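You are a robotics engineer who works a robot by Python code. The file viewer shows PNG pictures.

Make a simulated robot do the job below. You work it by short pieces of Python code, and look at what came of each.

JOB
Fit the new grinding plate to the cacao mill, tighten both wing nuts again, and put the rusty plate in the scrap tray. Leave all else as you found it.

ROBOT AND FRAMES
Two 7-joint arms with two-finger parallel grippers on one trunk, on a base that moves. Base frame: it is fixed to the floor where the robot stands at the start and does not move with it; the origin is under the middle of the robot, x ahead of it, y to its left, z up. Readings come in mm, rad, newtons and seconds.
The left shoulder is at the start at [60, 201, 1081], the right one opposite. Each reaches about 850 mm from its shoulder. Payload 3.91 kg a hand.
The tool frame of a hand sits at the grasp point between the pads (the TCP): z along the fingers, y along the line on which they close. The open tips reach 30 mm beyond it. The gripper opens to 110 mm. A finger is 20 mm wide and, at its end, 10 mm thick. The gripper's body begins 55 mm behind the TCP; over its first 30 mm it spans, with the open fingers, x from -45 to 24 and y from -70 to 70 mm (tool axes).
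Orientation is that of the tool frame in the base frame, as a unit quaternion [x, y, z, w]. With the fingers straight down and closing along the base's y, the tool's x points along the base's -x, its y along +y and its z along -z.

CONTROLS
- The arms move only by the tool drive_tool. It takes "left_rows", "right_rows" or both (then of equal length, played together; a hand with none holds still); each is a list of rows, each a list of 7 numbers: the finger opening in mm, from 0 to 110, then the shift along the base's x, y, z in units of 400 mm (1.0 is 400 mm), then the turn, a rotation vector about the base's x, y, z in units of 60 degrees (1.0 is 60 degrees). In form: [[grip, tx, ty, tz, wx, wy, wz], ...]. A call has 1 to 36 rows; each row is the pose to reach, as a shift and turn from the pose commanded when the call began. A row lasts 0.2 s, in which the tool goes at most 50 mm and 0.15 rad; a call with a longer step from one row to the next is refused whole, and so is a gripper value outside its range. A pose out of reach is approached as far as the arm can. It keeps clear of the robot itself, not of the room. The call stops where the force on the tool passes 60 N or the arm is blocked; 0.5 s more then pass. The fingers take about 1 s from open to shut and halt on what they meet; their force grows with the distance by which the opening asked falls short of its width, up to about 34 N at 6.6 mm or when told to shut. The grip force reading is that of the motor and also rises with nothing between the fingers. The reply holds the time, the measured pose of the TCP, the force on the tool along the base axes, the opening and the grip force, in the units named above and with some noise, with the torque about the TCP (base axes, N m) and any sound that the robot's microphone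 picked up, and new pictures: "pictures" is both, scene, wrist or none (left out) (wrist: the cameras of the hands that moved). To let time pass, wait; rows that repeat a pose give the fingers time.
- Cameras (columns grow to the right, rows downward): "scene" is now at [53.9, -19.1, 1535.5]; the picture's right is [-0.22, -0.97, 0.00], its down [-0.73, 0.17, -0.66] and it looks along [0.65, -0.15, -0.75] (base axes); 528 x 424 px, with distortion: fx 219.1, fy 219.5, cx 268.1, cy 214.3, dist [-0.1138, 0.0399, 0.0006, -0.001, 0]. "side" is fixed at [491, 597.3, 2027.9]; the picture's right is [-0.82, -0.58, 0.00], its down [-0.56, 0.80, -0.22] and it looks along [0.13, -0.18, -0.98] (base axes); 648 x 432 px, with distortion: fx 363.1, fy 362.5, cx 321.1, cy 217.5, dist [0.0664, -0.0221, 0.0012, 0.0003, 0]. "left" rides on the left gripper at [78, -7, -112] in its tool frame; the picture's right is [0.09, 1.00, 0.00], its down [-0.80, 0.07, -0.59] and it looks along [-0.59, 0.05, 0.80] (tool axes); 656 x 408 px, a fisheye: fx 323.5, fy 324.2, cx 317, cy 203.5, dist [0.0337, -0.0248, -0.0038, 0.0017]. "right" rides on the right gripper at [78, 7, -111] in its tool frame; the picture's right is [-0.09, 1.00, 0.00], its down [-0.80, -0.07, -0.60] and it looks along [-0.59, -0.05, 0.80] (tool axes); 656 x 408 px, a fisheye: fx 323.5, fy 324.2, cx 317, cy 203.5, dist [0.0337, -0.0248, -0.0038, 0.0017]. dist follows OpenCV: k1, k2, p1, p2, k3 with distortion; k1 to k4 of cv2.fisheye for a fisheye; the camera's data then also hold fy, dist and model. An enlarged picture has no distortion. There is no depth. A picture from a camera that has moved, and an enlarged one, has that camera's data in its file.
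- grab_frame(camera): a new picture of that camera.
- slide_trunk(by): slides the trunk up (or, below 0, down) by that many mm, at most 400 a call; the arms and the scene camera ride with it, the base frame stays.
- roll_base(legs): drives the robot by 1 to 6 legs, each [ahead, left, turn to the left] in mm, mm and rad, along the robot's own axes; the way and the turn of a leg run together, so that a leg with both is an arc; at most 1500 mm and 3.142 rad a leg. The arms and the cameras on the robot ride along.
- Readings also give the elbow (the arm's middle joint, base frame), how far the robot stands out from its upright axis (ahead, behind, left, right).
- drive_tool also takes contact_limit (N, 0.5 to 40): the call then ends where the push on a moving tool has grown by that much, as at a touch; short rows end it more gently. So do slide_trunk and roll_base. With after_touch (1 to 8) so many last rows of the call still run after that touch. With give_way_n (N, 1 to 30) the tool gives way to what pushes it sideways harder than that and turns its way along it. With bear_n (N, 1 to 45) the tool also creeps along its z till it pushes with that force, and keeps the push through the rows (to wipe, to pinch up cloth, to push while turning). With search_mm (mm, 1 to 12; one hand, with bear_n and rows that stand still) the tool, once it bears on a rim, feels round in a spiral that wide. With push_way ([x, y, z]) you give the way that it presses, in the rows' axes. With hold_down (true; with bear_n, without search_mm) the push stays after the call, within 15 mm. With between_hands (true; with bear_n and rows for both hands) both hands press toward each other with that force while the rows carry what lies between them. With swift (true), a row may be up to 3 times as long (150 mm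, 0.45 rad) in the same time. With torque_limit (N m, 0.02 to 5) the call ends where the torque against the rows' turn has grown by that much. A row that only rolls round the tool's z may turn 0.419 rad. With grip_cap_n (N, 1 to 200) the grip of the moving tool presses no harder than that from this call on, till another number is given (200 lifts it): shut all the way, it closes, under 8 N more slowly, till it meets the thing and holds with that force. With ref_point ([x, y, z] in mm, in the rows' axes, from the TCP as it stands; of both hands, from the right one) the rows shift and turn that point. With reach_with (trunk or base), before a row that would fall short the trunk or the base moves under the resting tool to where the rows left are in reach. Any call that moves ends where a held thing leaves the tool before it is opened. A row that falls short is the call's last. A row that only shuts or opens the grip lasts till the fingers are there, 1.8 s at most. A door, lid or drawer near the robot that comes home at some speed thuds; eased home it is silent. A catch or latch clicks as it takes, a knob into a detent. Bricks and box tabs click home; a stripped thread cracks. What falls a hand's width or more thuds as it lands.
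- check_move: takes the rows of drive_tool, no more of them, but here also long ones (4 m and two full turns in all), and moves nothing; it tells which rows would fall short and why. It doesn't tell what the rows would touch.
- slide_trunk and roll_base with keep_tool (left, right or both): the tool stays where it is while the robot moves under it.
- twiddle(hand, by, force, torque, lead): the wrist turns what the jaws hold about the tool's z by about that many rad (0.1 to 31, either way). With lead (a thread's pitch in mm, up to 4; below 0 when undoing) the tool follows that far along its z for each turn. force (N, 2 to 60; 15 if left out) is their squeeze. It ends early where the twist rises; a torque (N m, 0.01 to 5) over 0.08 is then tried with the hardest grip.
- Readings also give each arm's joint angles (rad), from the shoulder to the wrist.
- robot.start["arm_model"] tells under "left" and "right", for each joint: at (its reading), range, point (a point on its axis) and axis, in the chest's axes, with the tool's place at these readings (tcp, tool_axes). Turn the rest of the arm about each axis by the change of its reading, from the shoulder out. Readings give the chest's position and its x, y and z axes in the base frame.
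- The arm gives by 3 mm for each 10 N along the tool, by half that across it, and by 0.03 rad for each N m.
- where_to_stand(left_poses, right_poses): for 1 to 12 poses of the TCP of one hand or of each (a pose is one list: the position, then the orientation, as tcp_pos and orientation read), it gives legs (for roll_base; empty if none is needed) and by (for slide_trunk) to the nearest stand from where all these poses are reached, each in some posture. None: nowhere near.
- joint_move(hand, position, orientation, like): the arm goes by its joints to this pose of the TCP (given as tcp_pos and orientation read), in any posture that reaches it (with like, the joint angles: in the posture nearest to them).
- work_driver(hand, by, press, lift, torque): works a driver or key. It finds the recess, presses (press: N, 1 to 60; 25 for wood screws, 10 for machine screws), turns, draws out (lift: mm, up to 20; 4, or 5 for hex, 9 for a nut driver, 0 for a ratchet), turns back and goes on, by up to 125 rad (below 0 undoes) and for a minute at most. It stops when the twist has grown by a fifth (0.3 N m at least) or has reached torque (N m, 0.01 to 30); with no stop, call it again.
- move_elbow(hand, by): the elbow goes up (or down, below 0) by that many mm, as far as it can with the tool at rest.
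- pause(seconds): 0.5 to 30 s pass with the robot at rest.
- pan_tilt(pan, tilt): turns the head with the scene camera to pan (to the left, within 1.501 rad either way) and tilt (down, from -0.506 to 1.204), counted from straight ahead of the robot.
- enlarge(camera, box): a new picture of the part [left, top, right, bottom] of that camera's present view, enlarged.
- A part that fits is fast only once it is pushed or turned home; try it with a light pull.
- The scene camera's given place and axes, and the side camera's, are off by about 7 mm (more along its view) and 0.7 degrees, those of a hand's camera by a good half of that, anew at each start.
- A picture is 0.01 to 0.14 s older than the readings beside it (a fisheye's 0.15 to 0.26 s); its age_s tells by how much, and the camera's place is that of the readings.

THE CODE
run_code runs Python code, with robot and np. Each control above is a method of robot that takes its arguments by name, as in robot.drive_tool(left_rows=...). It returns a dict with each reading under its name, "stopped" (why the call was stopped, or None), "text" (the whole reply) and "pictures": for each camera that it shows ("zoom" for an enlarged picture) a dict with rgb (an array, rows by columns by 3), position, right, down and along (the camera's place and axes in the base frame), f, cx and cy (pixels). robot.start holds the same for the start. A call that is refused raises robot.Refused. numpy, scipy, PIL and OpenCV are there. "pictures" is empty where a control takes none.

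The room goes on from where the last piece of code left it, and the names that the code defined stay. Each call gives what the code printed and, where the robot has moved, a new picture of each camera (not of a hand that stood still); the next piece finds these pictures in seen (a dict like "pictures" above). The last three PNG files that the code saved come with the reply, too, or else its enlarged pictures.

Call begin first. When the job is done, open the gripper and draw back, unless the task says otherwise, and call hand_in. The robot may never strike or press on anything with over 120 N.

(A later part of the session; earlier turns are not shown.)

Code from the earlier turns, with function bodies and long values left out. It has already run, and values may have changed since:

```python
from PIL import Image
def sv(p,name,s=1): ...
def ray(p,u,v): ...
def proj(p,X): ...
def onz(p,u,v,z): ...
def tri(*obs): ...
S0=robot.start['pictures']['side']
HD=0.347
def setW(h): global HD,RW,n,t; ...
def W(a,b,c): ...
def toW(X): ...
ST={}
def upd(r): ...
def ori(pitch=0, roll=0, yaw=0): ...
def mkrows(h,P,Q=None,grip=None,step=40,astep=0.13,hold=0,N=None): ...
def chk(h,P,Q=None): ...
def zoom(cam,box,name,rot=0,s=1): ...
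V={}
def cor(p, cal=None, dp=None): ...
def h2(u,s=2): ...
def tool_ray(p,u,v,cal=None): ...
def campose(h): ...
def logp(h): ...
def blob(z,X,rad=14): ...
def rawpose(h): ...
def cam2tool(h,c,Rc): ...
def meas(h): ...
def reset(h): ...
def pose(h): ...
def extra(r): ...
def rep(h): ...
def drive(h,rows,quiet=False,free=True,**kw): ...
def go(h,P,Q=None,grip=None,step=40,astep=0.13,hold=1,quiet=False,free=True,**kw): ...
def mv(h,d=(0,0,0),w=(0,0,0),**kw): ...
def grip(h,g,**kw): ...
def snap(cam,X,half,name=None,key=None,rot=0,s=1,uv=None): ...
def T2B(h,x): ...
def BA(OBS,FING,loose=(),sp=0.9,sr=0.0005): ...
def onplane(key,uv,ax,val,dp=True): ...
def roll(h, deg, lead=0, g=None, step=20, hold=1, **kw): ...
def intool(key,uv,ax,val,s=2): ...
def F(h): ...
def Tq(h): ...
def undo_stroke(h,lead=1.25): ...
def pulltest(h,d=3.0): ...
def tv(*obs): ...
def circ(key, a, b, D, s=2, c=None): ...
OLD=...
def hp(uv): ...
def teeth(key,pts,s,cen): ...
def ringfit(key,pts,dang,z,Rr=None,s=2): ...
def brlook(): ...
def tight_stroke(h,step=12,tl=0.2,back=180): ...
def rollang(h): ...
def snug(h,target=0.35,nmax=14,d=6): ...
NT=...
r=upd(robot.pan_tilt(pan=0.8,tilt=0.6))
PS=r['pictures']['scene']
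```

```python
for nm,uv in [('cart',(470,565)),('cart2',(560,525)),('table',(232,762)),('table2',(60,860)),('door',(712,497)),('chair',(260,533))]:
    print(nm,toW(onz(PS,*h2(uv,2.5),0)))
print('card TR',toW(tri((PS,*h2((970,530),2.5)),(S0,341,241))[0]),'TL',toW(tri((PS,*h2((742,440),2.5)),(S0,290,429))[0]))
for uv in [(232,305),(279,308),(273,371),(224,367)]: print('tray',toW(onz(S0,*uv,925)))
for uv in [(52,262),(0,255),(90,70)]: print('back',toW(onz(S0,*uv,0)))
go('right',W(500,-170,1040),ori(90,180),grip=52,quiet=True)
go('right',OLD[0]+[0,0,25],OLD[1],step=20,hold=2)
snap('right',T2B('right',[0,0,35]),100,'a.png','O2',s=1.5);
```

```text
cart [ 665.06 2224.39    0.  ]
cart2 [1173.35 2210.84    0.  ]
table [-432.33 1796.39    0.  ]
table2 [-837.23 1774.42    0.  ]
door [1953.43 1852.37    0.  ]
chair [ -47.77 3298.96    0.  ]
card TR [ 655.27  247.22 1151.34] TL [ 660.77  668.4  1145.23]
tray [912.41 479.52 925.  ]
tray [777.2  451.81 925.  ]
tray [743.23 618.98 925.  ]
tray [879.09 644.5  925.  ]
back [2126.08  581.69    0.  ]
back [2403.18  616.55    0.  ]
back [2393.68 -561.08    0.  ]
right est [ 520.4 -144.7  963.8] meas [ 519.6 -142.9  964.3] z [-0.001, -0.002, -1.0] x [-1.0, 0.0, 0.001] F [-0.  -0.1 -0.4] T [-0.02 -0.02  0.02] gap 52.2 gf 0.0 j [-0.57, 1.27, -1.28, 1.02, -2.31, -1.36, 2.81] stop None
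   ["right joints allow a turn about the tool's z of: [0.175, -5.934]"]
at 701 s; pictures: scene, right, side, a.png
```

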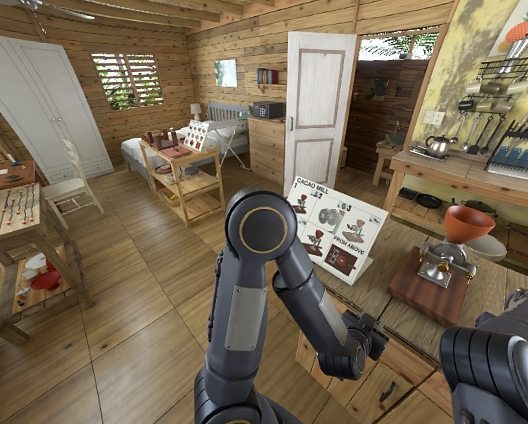

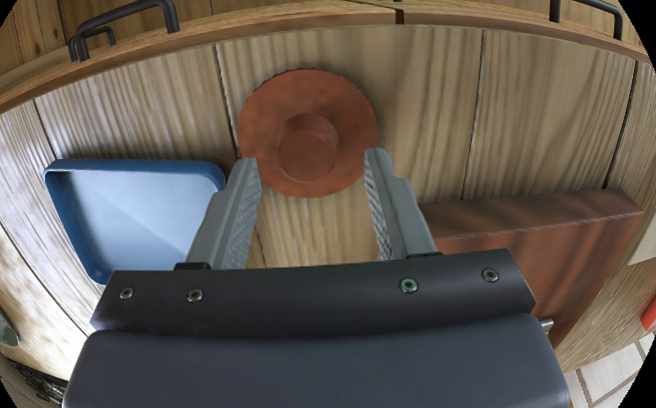

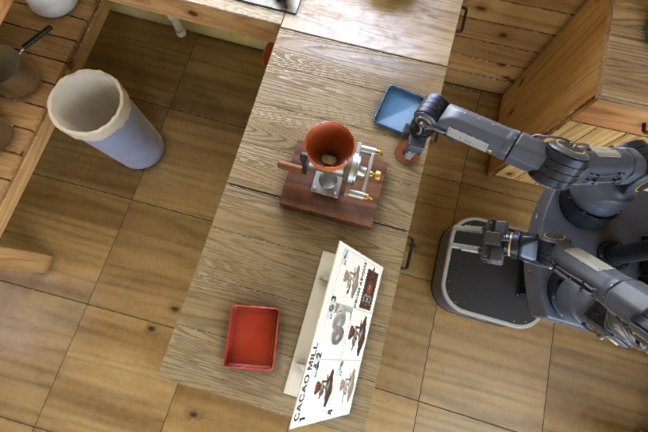

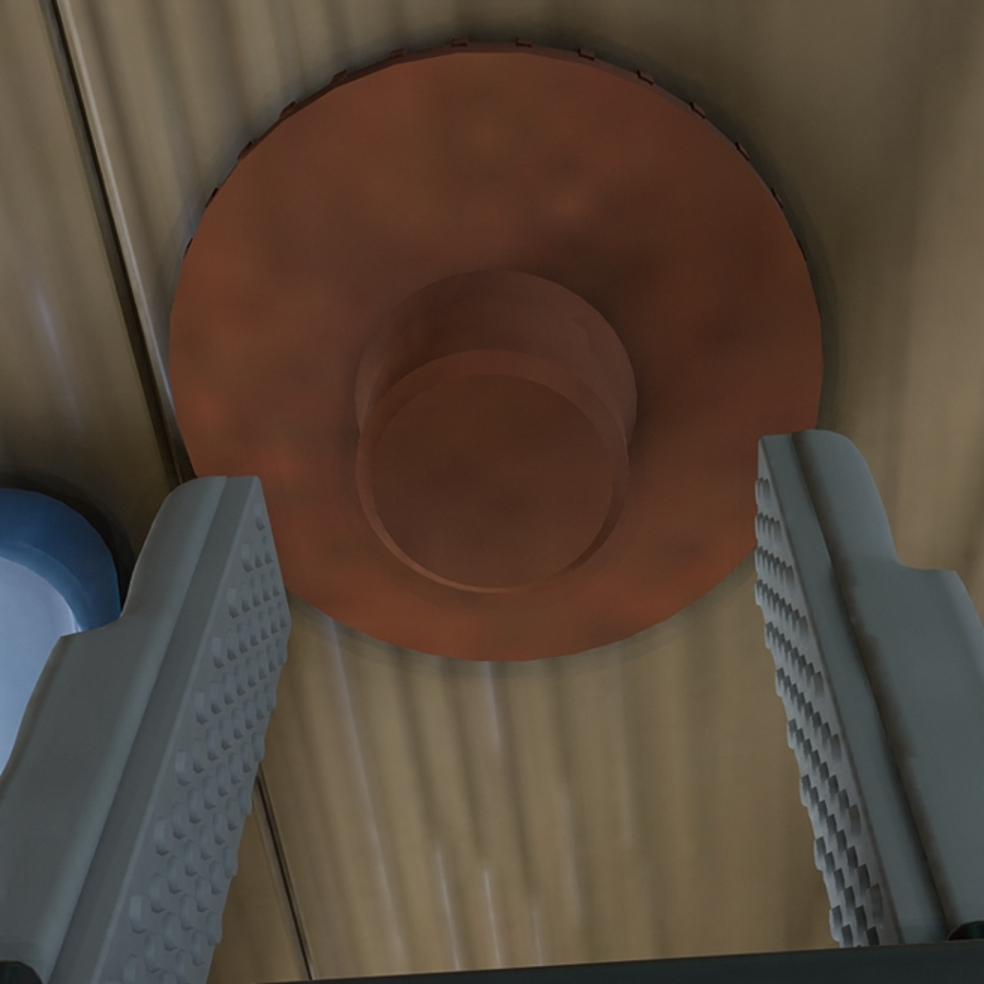

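```python
a=intool('O2',(492,481),2,40.6,1.5); print(a)
go('right',T2B('right',[a[0],a[1],24.5]),step=3,contact_limit=5,free=False,quiet=True)
grip('right',0)
mv('right',(0,0,30),step=8,free=False,hold=3)
go('right',W(440,-150,1080),step=30,quiet=True)
chk('right',W(240,-150,1100)); chk('left',W(240,200,1100),ori(90,180))
go('right',W(240,-150,1100),step=30)
go('left',W(240,200,1100),ori(90,180),step=30)
print(ST['stands out'],ST['left_elbow'],ST['right_elbow'])
```

```text
[ 1.25 -2.69 40.6 ]
right est [ 519.1 -147.4  939.3] meas [ 518.9 -146.3  939.8] z [-0.003, -0.002, -1.0] x [-1.0, -0.0, 0.003] F [-0.9 -0.   0.9] T [-0.03 -0.08 -0.01] gap 31.6 gf 33.9 j [-0.56, 1.3, -1.26, 1.04, -2.29, -1.32, 2.79] stop None
   ["right joints allow a turn about the tool's z of: [0.175, -5.934]"]
right est [ 519.1 -147.4  969.3] meas [ 519.9 -146.4  971.3] z [-0.002, -0.001, -1.0] x [-1.0, 0.001, 0.002] F [-0.3 -0.3 -3.1] T [-0.03  0.02  0.01] gap 31.6 gf 34.0 j [-0.57, 1.26, -1.29, 1.01, -2.31, -1.38, 2.8] stop None
   ["right joints allow a turn about the tool's z of: [0.175, -5.934]"]
  off by [3.81 0.06 1.78]
every row is in reach
every row is in reach
right est [ 239.8 -149.8 1100.1] meas [ 238.8 -148.9 1100.4] z [-0.001, 0.002, -1.0] x [-1.0, -0.002, 0.001] F [ 0.4  0.1 -2.6] T [-0.03  0.01  0.01] gap 31.6 gf 33.7 j [-1.45, 1.05, -1.96, 1.98, -2.48, -1.46, 2.48] stop None
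   ["right joints allow a turn about the tool's z of: [0.698, -5.934]"]
left est [ 240.2  199.6 1100.4] meas [ 241.   198.1 1102. ] z [-0.004, -0.001, -1.0] x [-1.0, 0.001, 0.004] F [-0.1  0.3 -0.2] T [-0.01 -0.01 -0.01] gap 40.0 gf 0.1 j [-0.25, 0.07, 0.12, 1.96, 2.79, -1.27, -2.64] stop None
   ["left joints allow a turn about the tool's z of: [0.349, -5.585]"]
[396.0, 287.0, 383.0, 287.0] [-137.2, 312.9, 1399.6] [-19.2, 39.2, 1340.1]
at 712 s; pictures: scene, right, left, side
```

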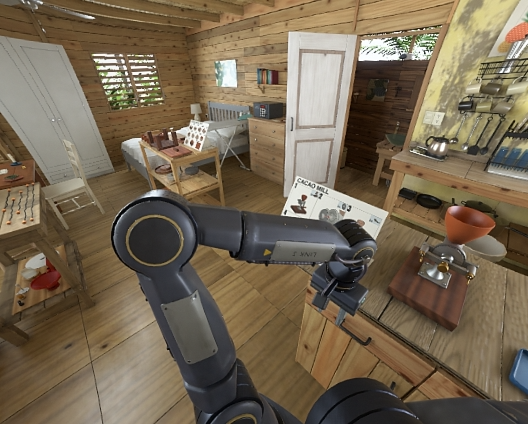

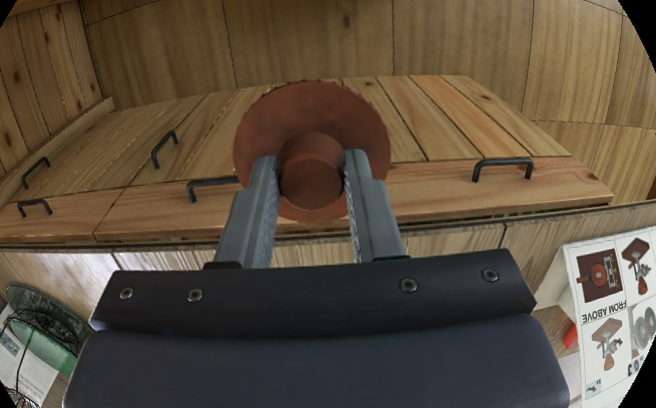

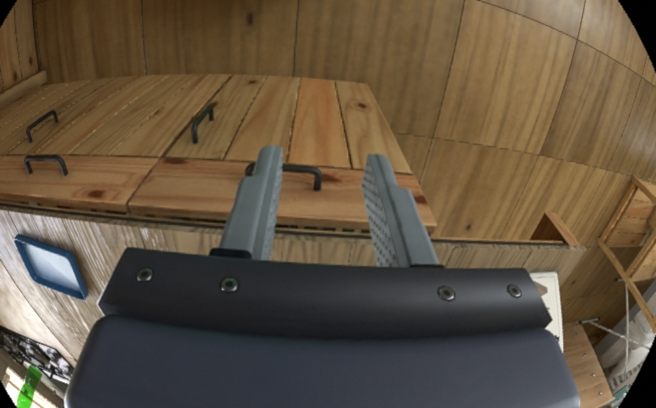

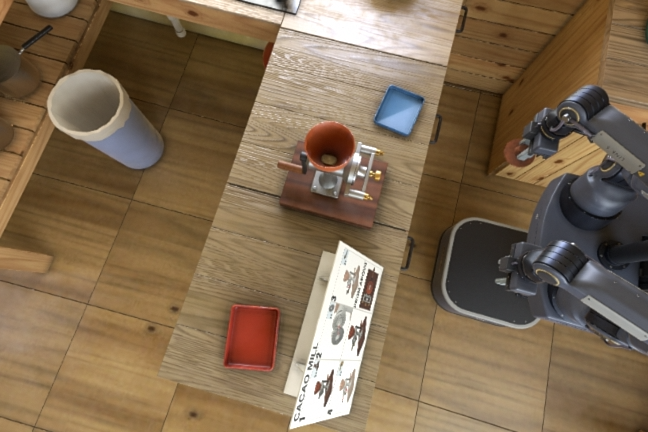

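```python
def base(): return toW([*ST['robot x, y, heading'][:2],0])[:2].round(0),round(ST['robot x, y, heading'][2]-HD,3)
r=upd(robot.roll_base(legs=[[0,1200,0]])); print(base(),r['stopped'],extra(r),ST['right_finger_gap'])
r=upd(robot.pan_tilt(pan=-0.3,tilt=0.75)); PS=r['pictures']['scene']; sv(PS,'c.png',2)
```

```text
(array([-108., 1240.]), 0.008) None [] 31.6
at 720 s; pictures: scene, right, left, side, c.png
```

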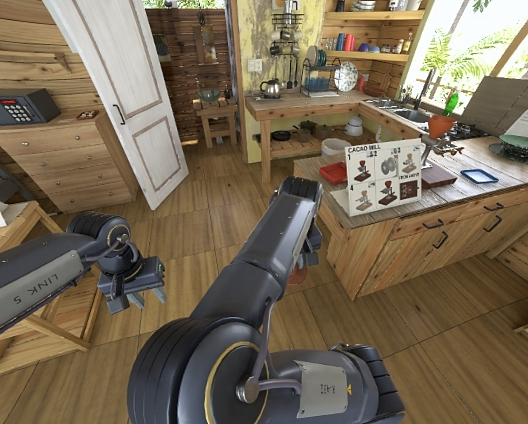

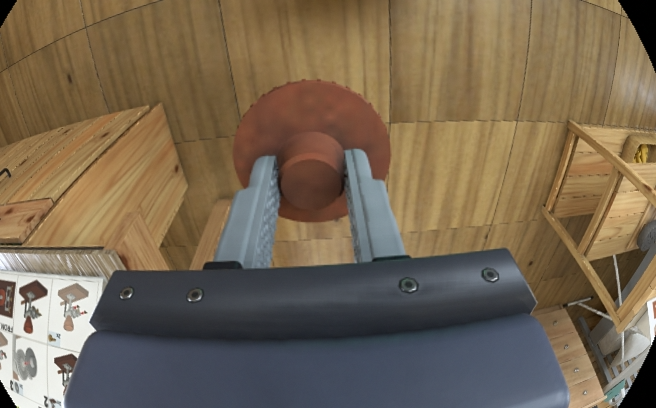

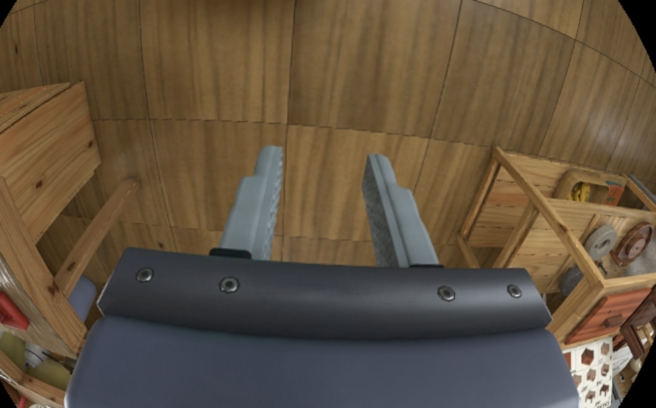

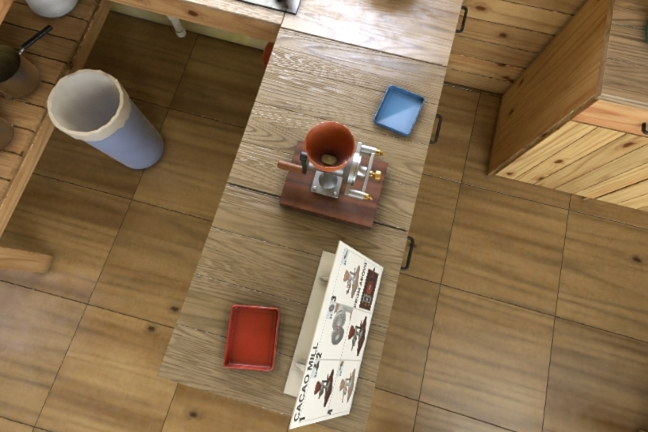

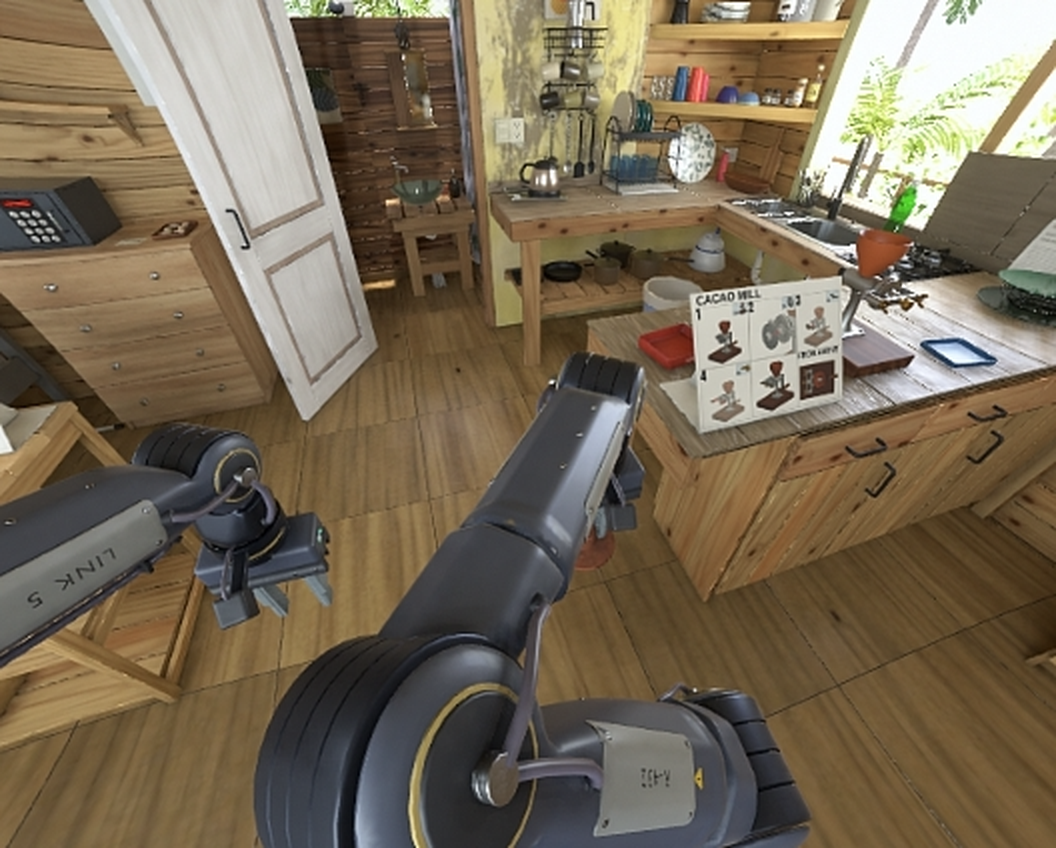

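```python
r=upd(robot.roll_base(legs=[[1100,0,0],[0,0,-1.579]])); print(base(),r['stopped'],extra(r),ST['right_finger_gap'])
reset('left');reset('right');rep('left');rep('right')
r=upd(robot.pan_tilt(pan=-0.1,tilt=0.8)); PS=r['pictures']['scene']; sv(PS,'c.png',2); print(toW(ST['right_elbow']))
```

```text
(array([1035., 1252.]), -1.516) None [] 31.6
left est [1223.1  917.5 1101.8] meas [1223.1  917.5 1101.8] z [-0.001, 0.002, -1.0] x [-0.053, 0.999, 0.002] F [ 0.9 -0.8  0.1] T [ 0.01 -0.04 -0.05] gap 40.0 gf 0.0 j [-0.25, 0.07, 0.12, 1.96, 2.79, -1.27, -2.64] stop None
right est [ 877.9  899.7 1100. ] meas [ 877.9  899.7 1100. ] z [0.001, 0.0, -1.0] x [-0.054, 0.999, 0.0] F [-1.   0.2 -3.6] T [-0.04  0.    0.01] gap 31.6 gf 34.2 j [-1.44, 1.05, -1.96, 1.97, -2.48, -1.46, 2.48] stop None
[1053.63 1156.3  1338.  ]
at 731 s; pictures: scene, right, left, side, c.png
```

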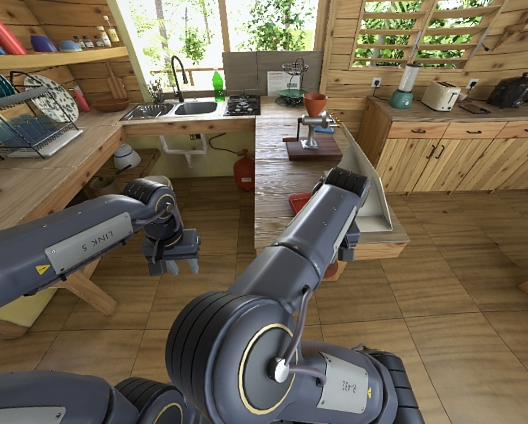

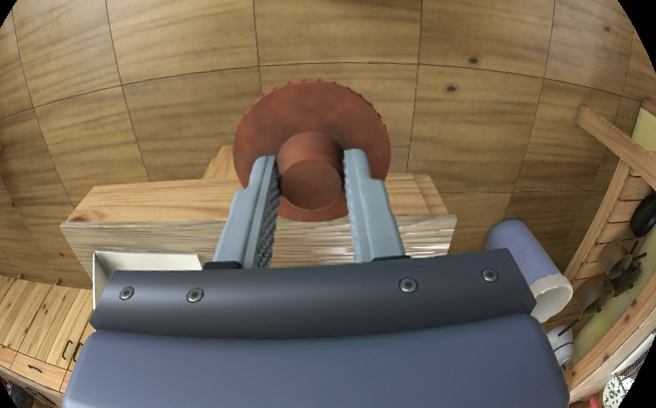

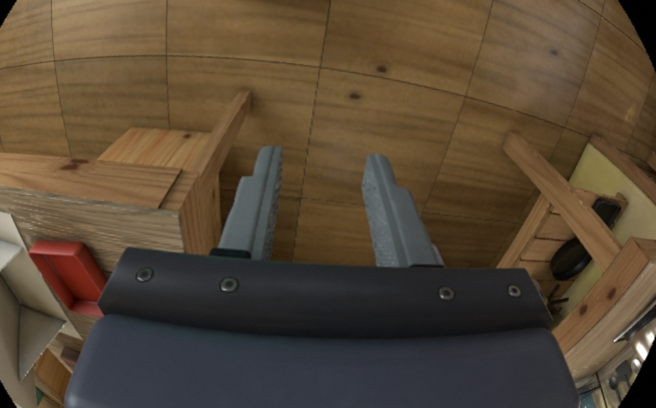

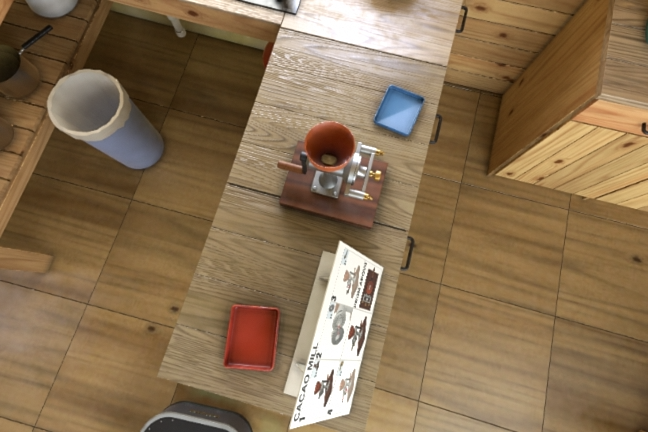

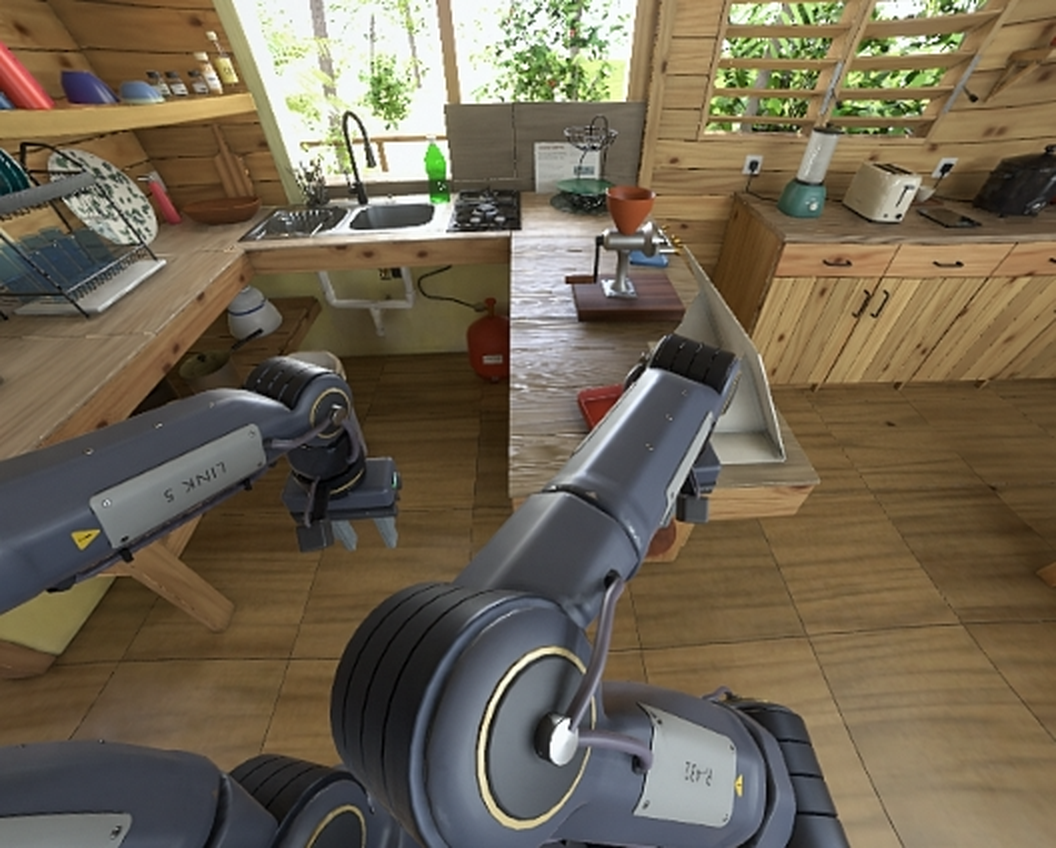

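```python
r=upd(robot.roll_base(legs=[[0,0,-0.055],[130,0,0]])); print(base(),r['stopped'],extra(r))
reset('left');reset('right')
Qd=ori(90,180,-90)
chk('right',W(830,560,1010),Qd)
go('right',W(840,680,1050),Qd,step=25)
print(toW(ST['right_elbow']))
go('right',W(830,552,1000),Qd,step=15,hold=2,contact_limit=8)
print(toW(ST['right_elbow']))
zoom('side',[205,285,325,400],'a.png',s=1.5);
```

```text
(array([1033., 1124.]), -1.564) None []
every row is in reach
right est [ 840.4  680.5 1048.5] meas [ 840.8  681.1 1046.9] z [0.001, -0.0, -1.0] x [-0.005, 1.0, -0.0] F [-0.6  0.9 -2. ] T [-0.02  0.02  0.  ] gap 31.6 gf 34.0 j [-1.09, 1.09, -1.69, 1.77, -2.33, -1.36, 2.46] stop None
   ["right joints allow a turn about the tool's z of: [0.698, -5.76]"]
[1028.95  920.44 1319.6 ]
right est [829.5 551.9 999.7] meas [828.5 551.8 999.2] z [0.001, 0.001, -1.0] x [0.004, 1.0, 0.001] F [-0.1  1.3 -3.9] T [ 0.02 -0.01  0.  ] gap 31.6 gf 33.7 j [-0.7, 1.23, -1.49, 1.3, -2.21, -1.4, 2.59] stop None
   ["right joints allow a turn about the tool's z of: [0.524, -5.934]"]
[ 987.44  815.07 1257.9 ]
at 741 s; pictures: scene, right, left, side, a.png
```

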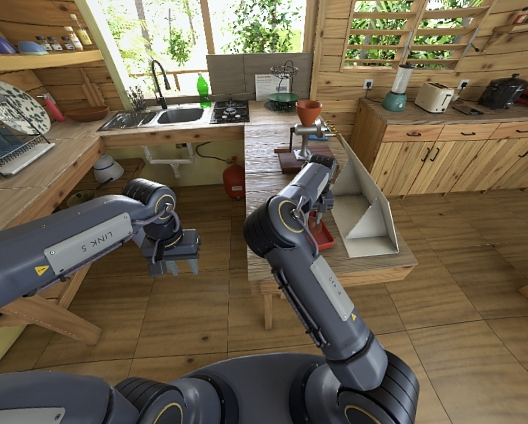

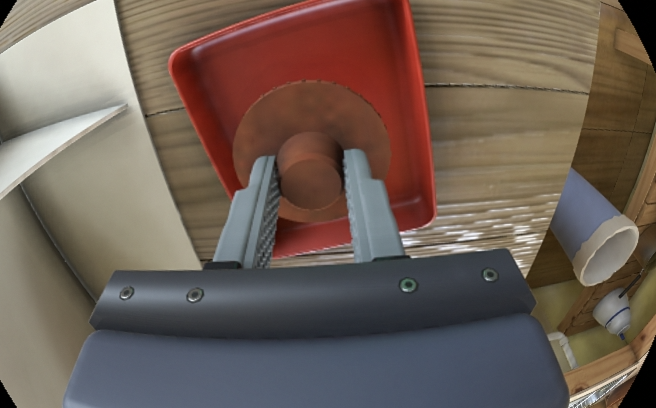

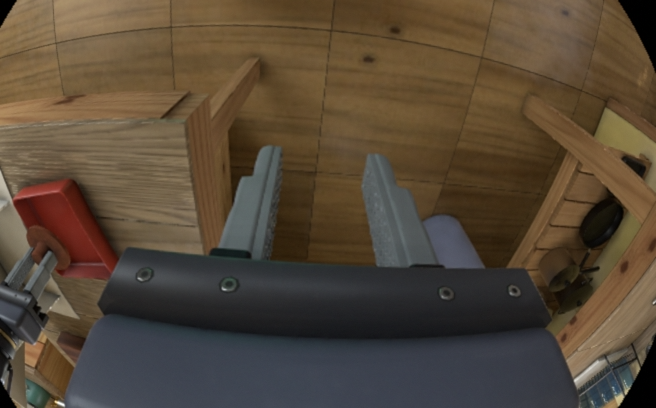

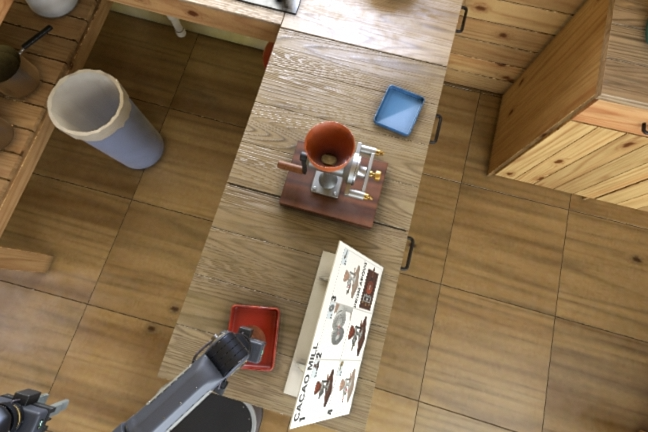

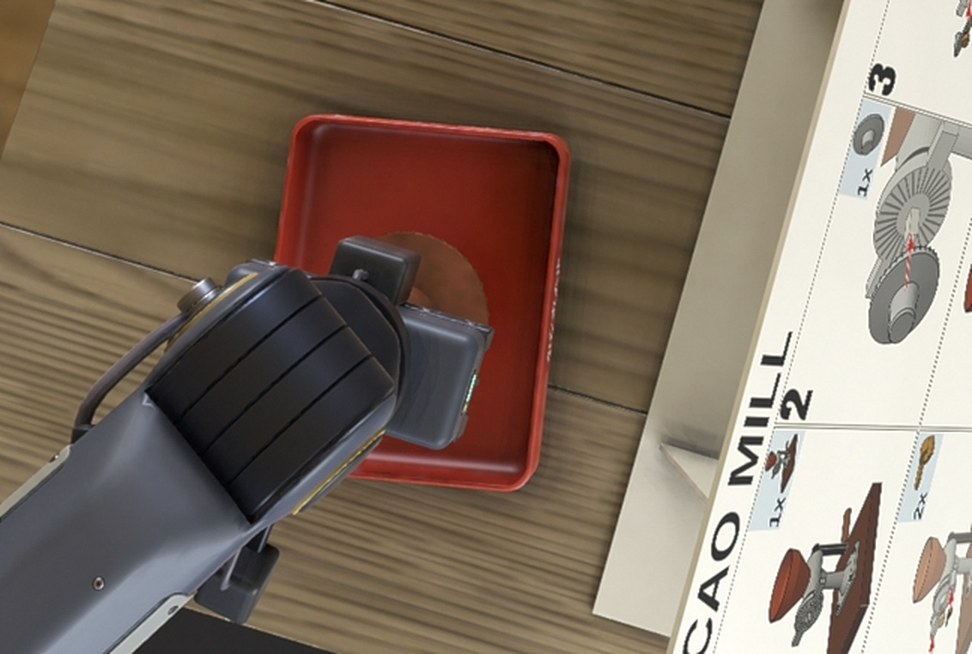

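```python
r=go('right',W(830,552,958),Qd,step=4,contact_limit=5,free=False,quiet=True)
if not r['stopped']: r=go('right',W(830,552,934),Qd,step=1.5,contact_limit=4,free=False)
else: rep('right')
snap('right',T2B('right',[0,0,35]),140,'a.png','O3',s=1);
```

```text
right est [831.2 551.5 944.1] meas [831.2 551.5 944.1] z [-0.0, 0.001, -1.0] x [0.004, 1.0, 0.001] F [ 0.7  0.4 -3.4] T [ 0.01 -0.   -0.01] gap 31.6 gf 33.9 j [-0.67, 1.31, -1.44, 1.34, -2.15, -1.3, 2.56] stop stopped in row 12 (right hand): the force on the tool changed by as much as was asked; the commanded pose now lies on the row's line, as far along as the tool got
   ["right joints allow a turn about the tool's z of: [0.524, -5.934]", "stopped in row 12 (right hand): the force on the tool changed by as much as was asked; the commanded pose now lies on the row's line, as far along as the tool got"]
at 746 s; pictures: scene, right, side, a.png
```

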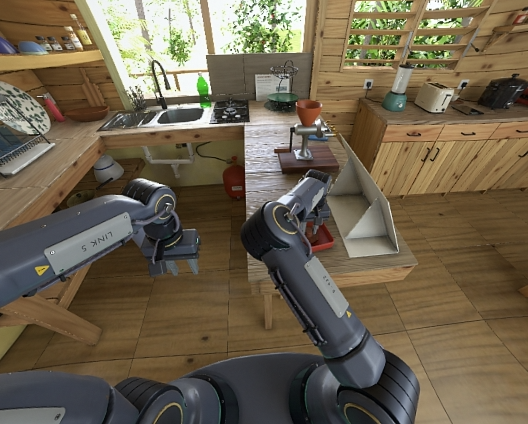

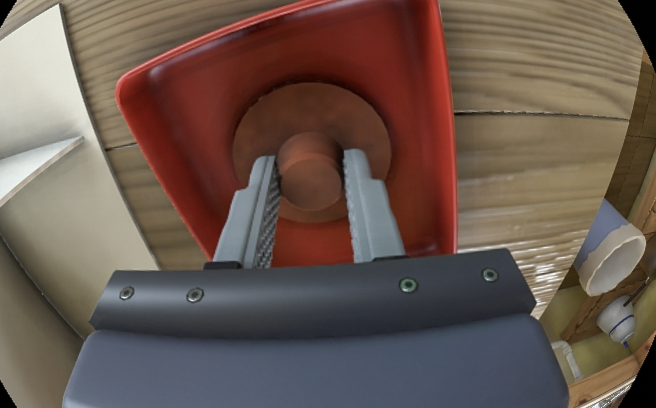

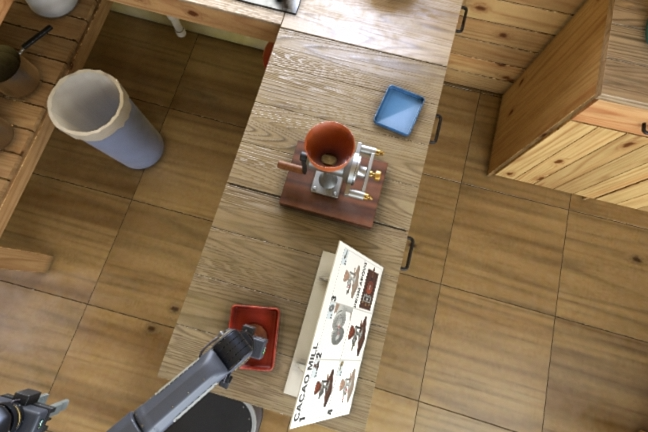

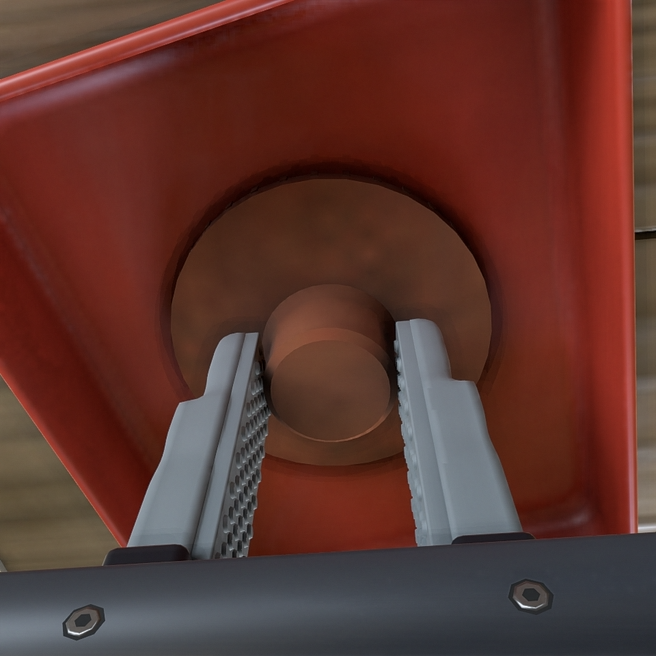

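```python
mv('right',(0,0,-1.2),step=1,free=False,hold=3)
grip('right',56,quiet=True)
mv('right',(0,0,85),step=15,quiet=True)
go('right',W(860,780,1100),Qd,step=25,quiet=True)
grip('right',110,quiet=True); grip('left',110,quiet=True)
r=upd(robot.roll_base(legs=[[-150,0,0]])); print(base(),r['stopped'],extra(r))
upd(robot.pause(seconds=2))
zoom('side',[205,285,325,400],'a.png',s=1.2); zoom('side',[335,135,395,215],'b.png',s=1.5)
A=robot.grab_frame(camera='side')['pictures']['side']['rgb']
Image.fromarray(np.concatenate([S0['rgb'][60:432,200:450],A[60:432,200:450]],1)).resize((1250,930),Image.LANCZOS).save('c.png')
```

```text
right est [831.2 551.5 942.9] meas [831.  551.5 944. ] z [-0.002, 0.002, -1.0] x [0.004, 1.0, 0.002] F [-1.   0.1  1.6] T [ 0.03  0.02 -0.03] gap 31.6 gf 34.2 j [-0.67, 1.31, -1.44, 1.34, -2.15, -1.3, 2.56] stop None
   ["right joints allow a turn about the tool's z of: [0.524, -5.934]"]
(array([1036., 1271.]), -1.562) None []
at 761 s; pictures: scene, right, left, side, a.png, b.png, c.png
```

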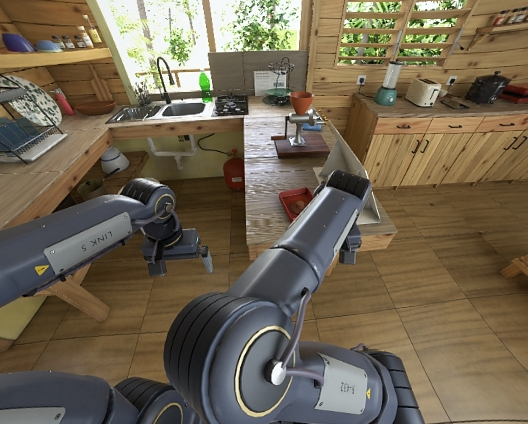

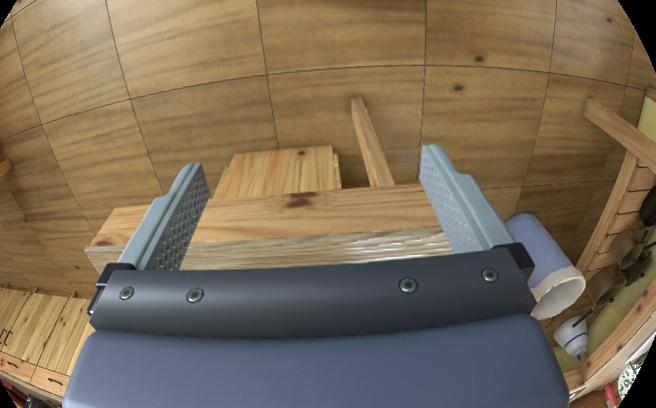

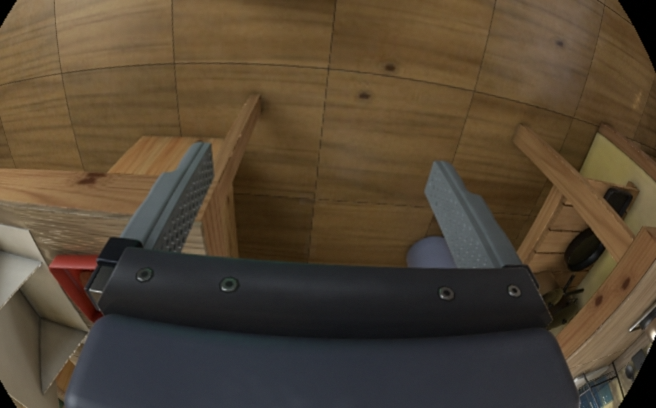

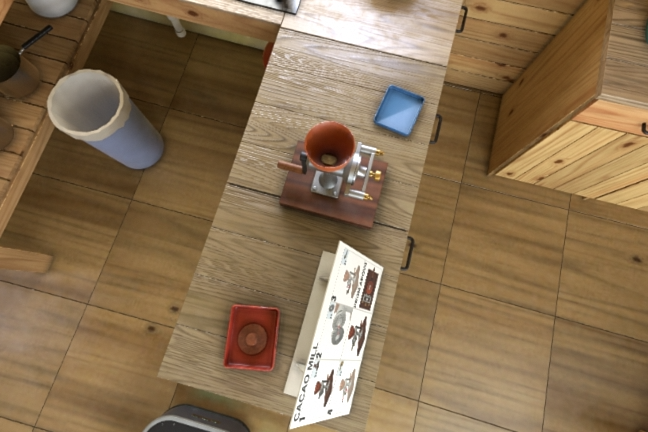

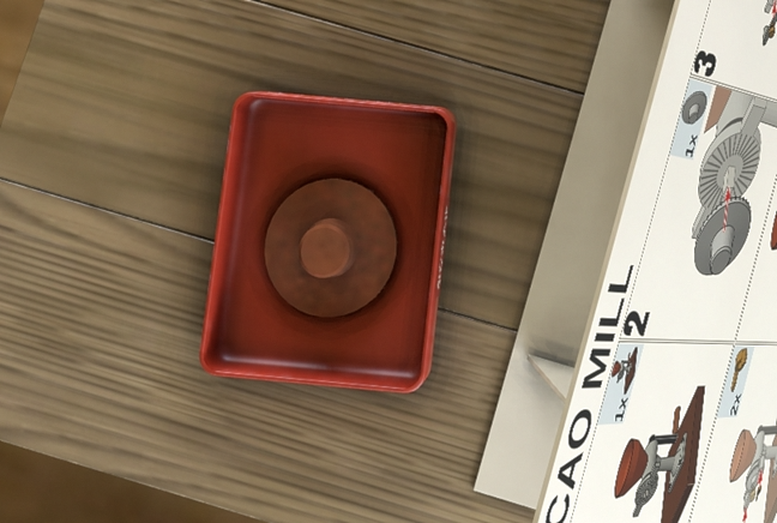

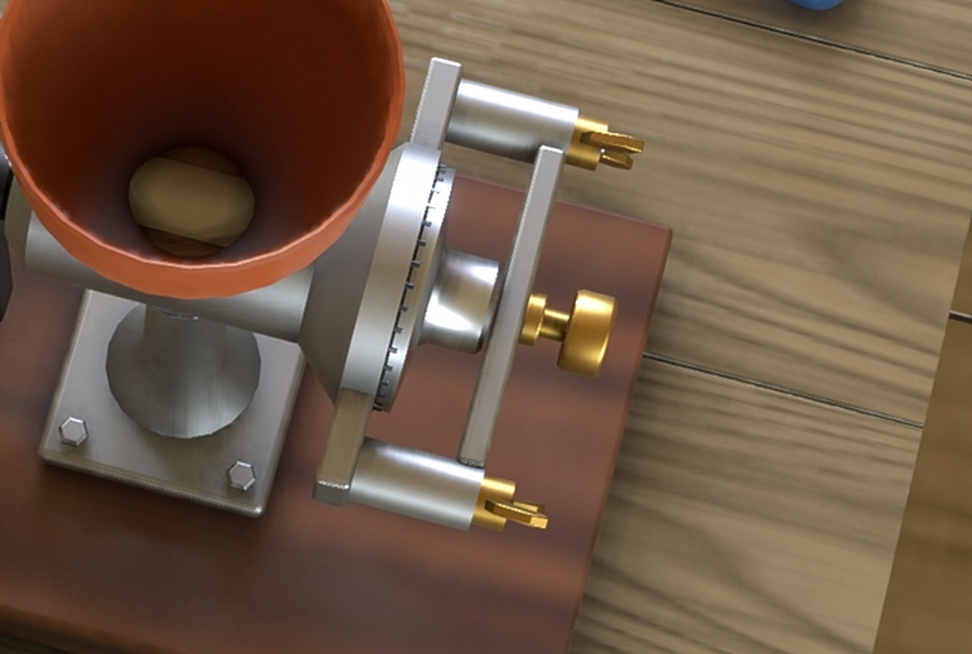

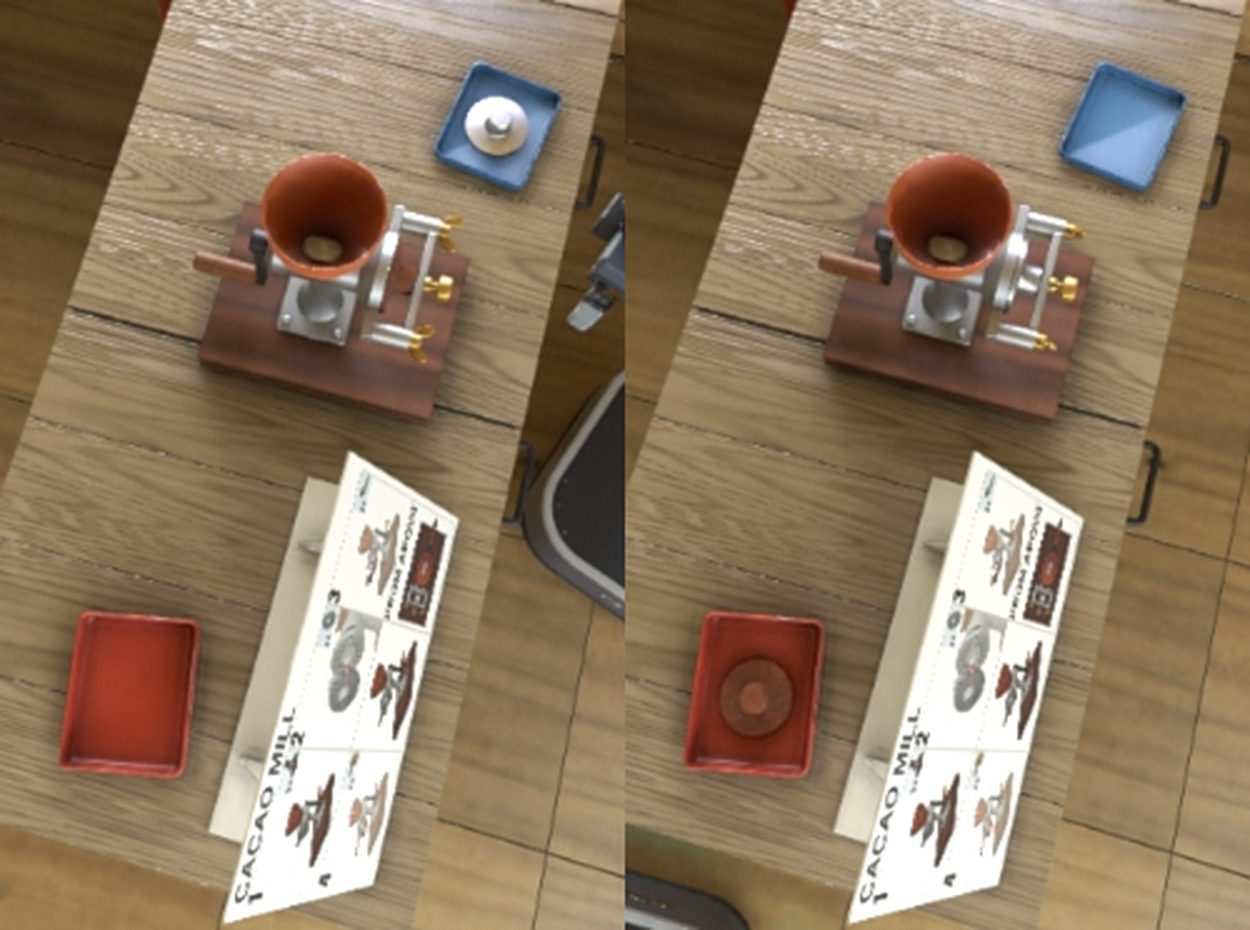

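Request:
hand_in()

```text
Handed in.
```

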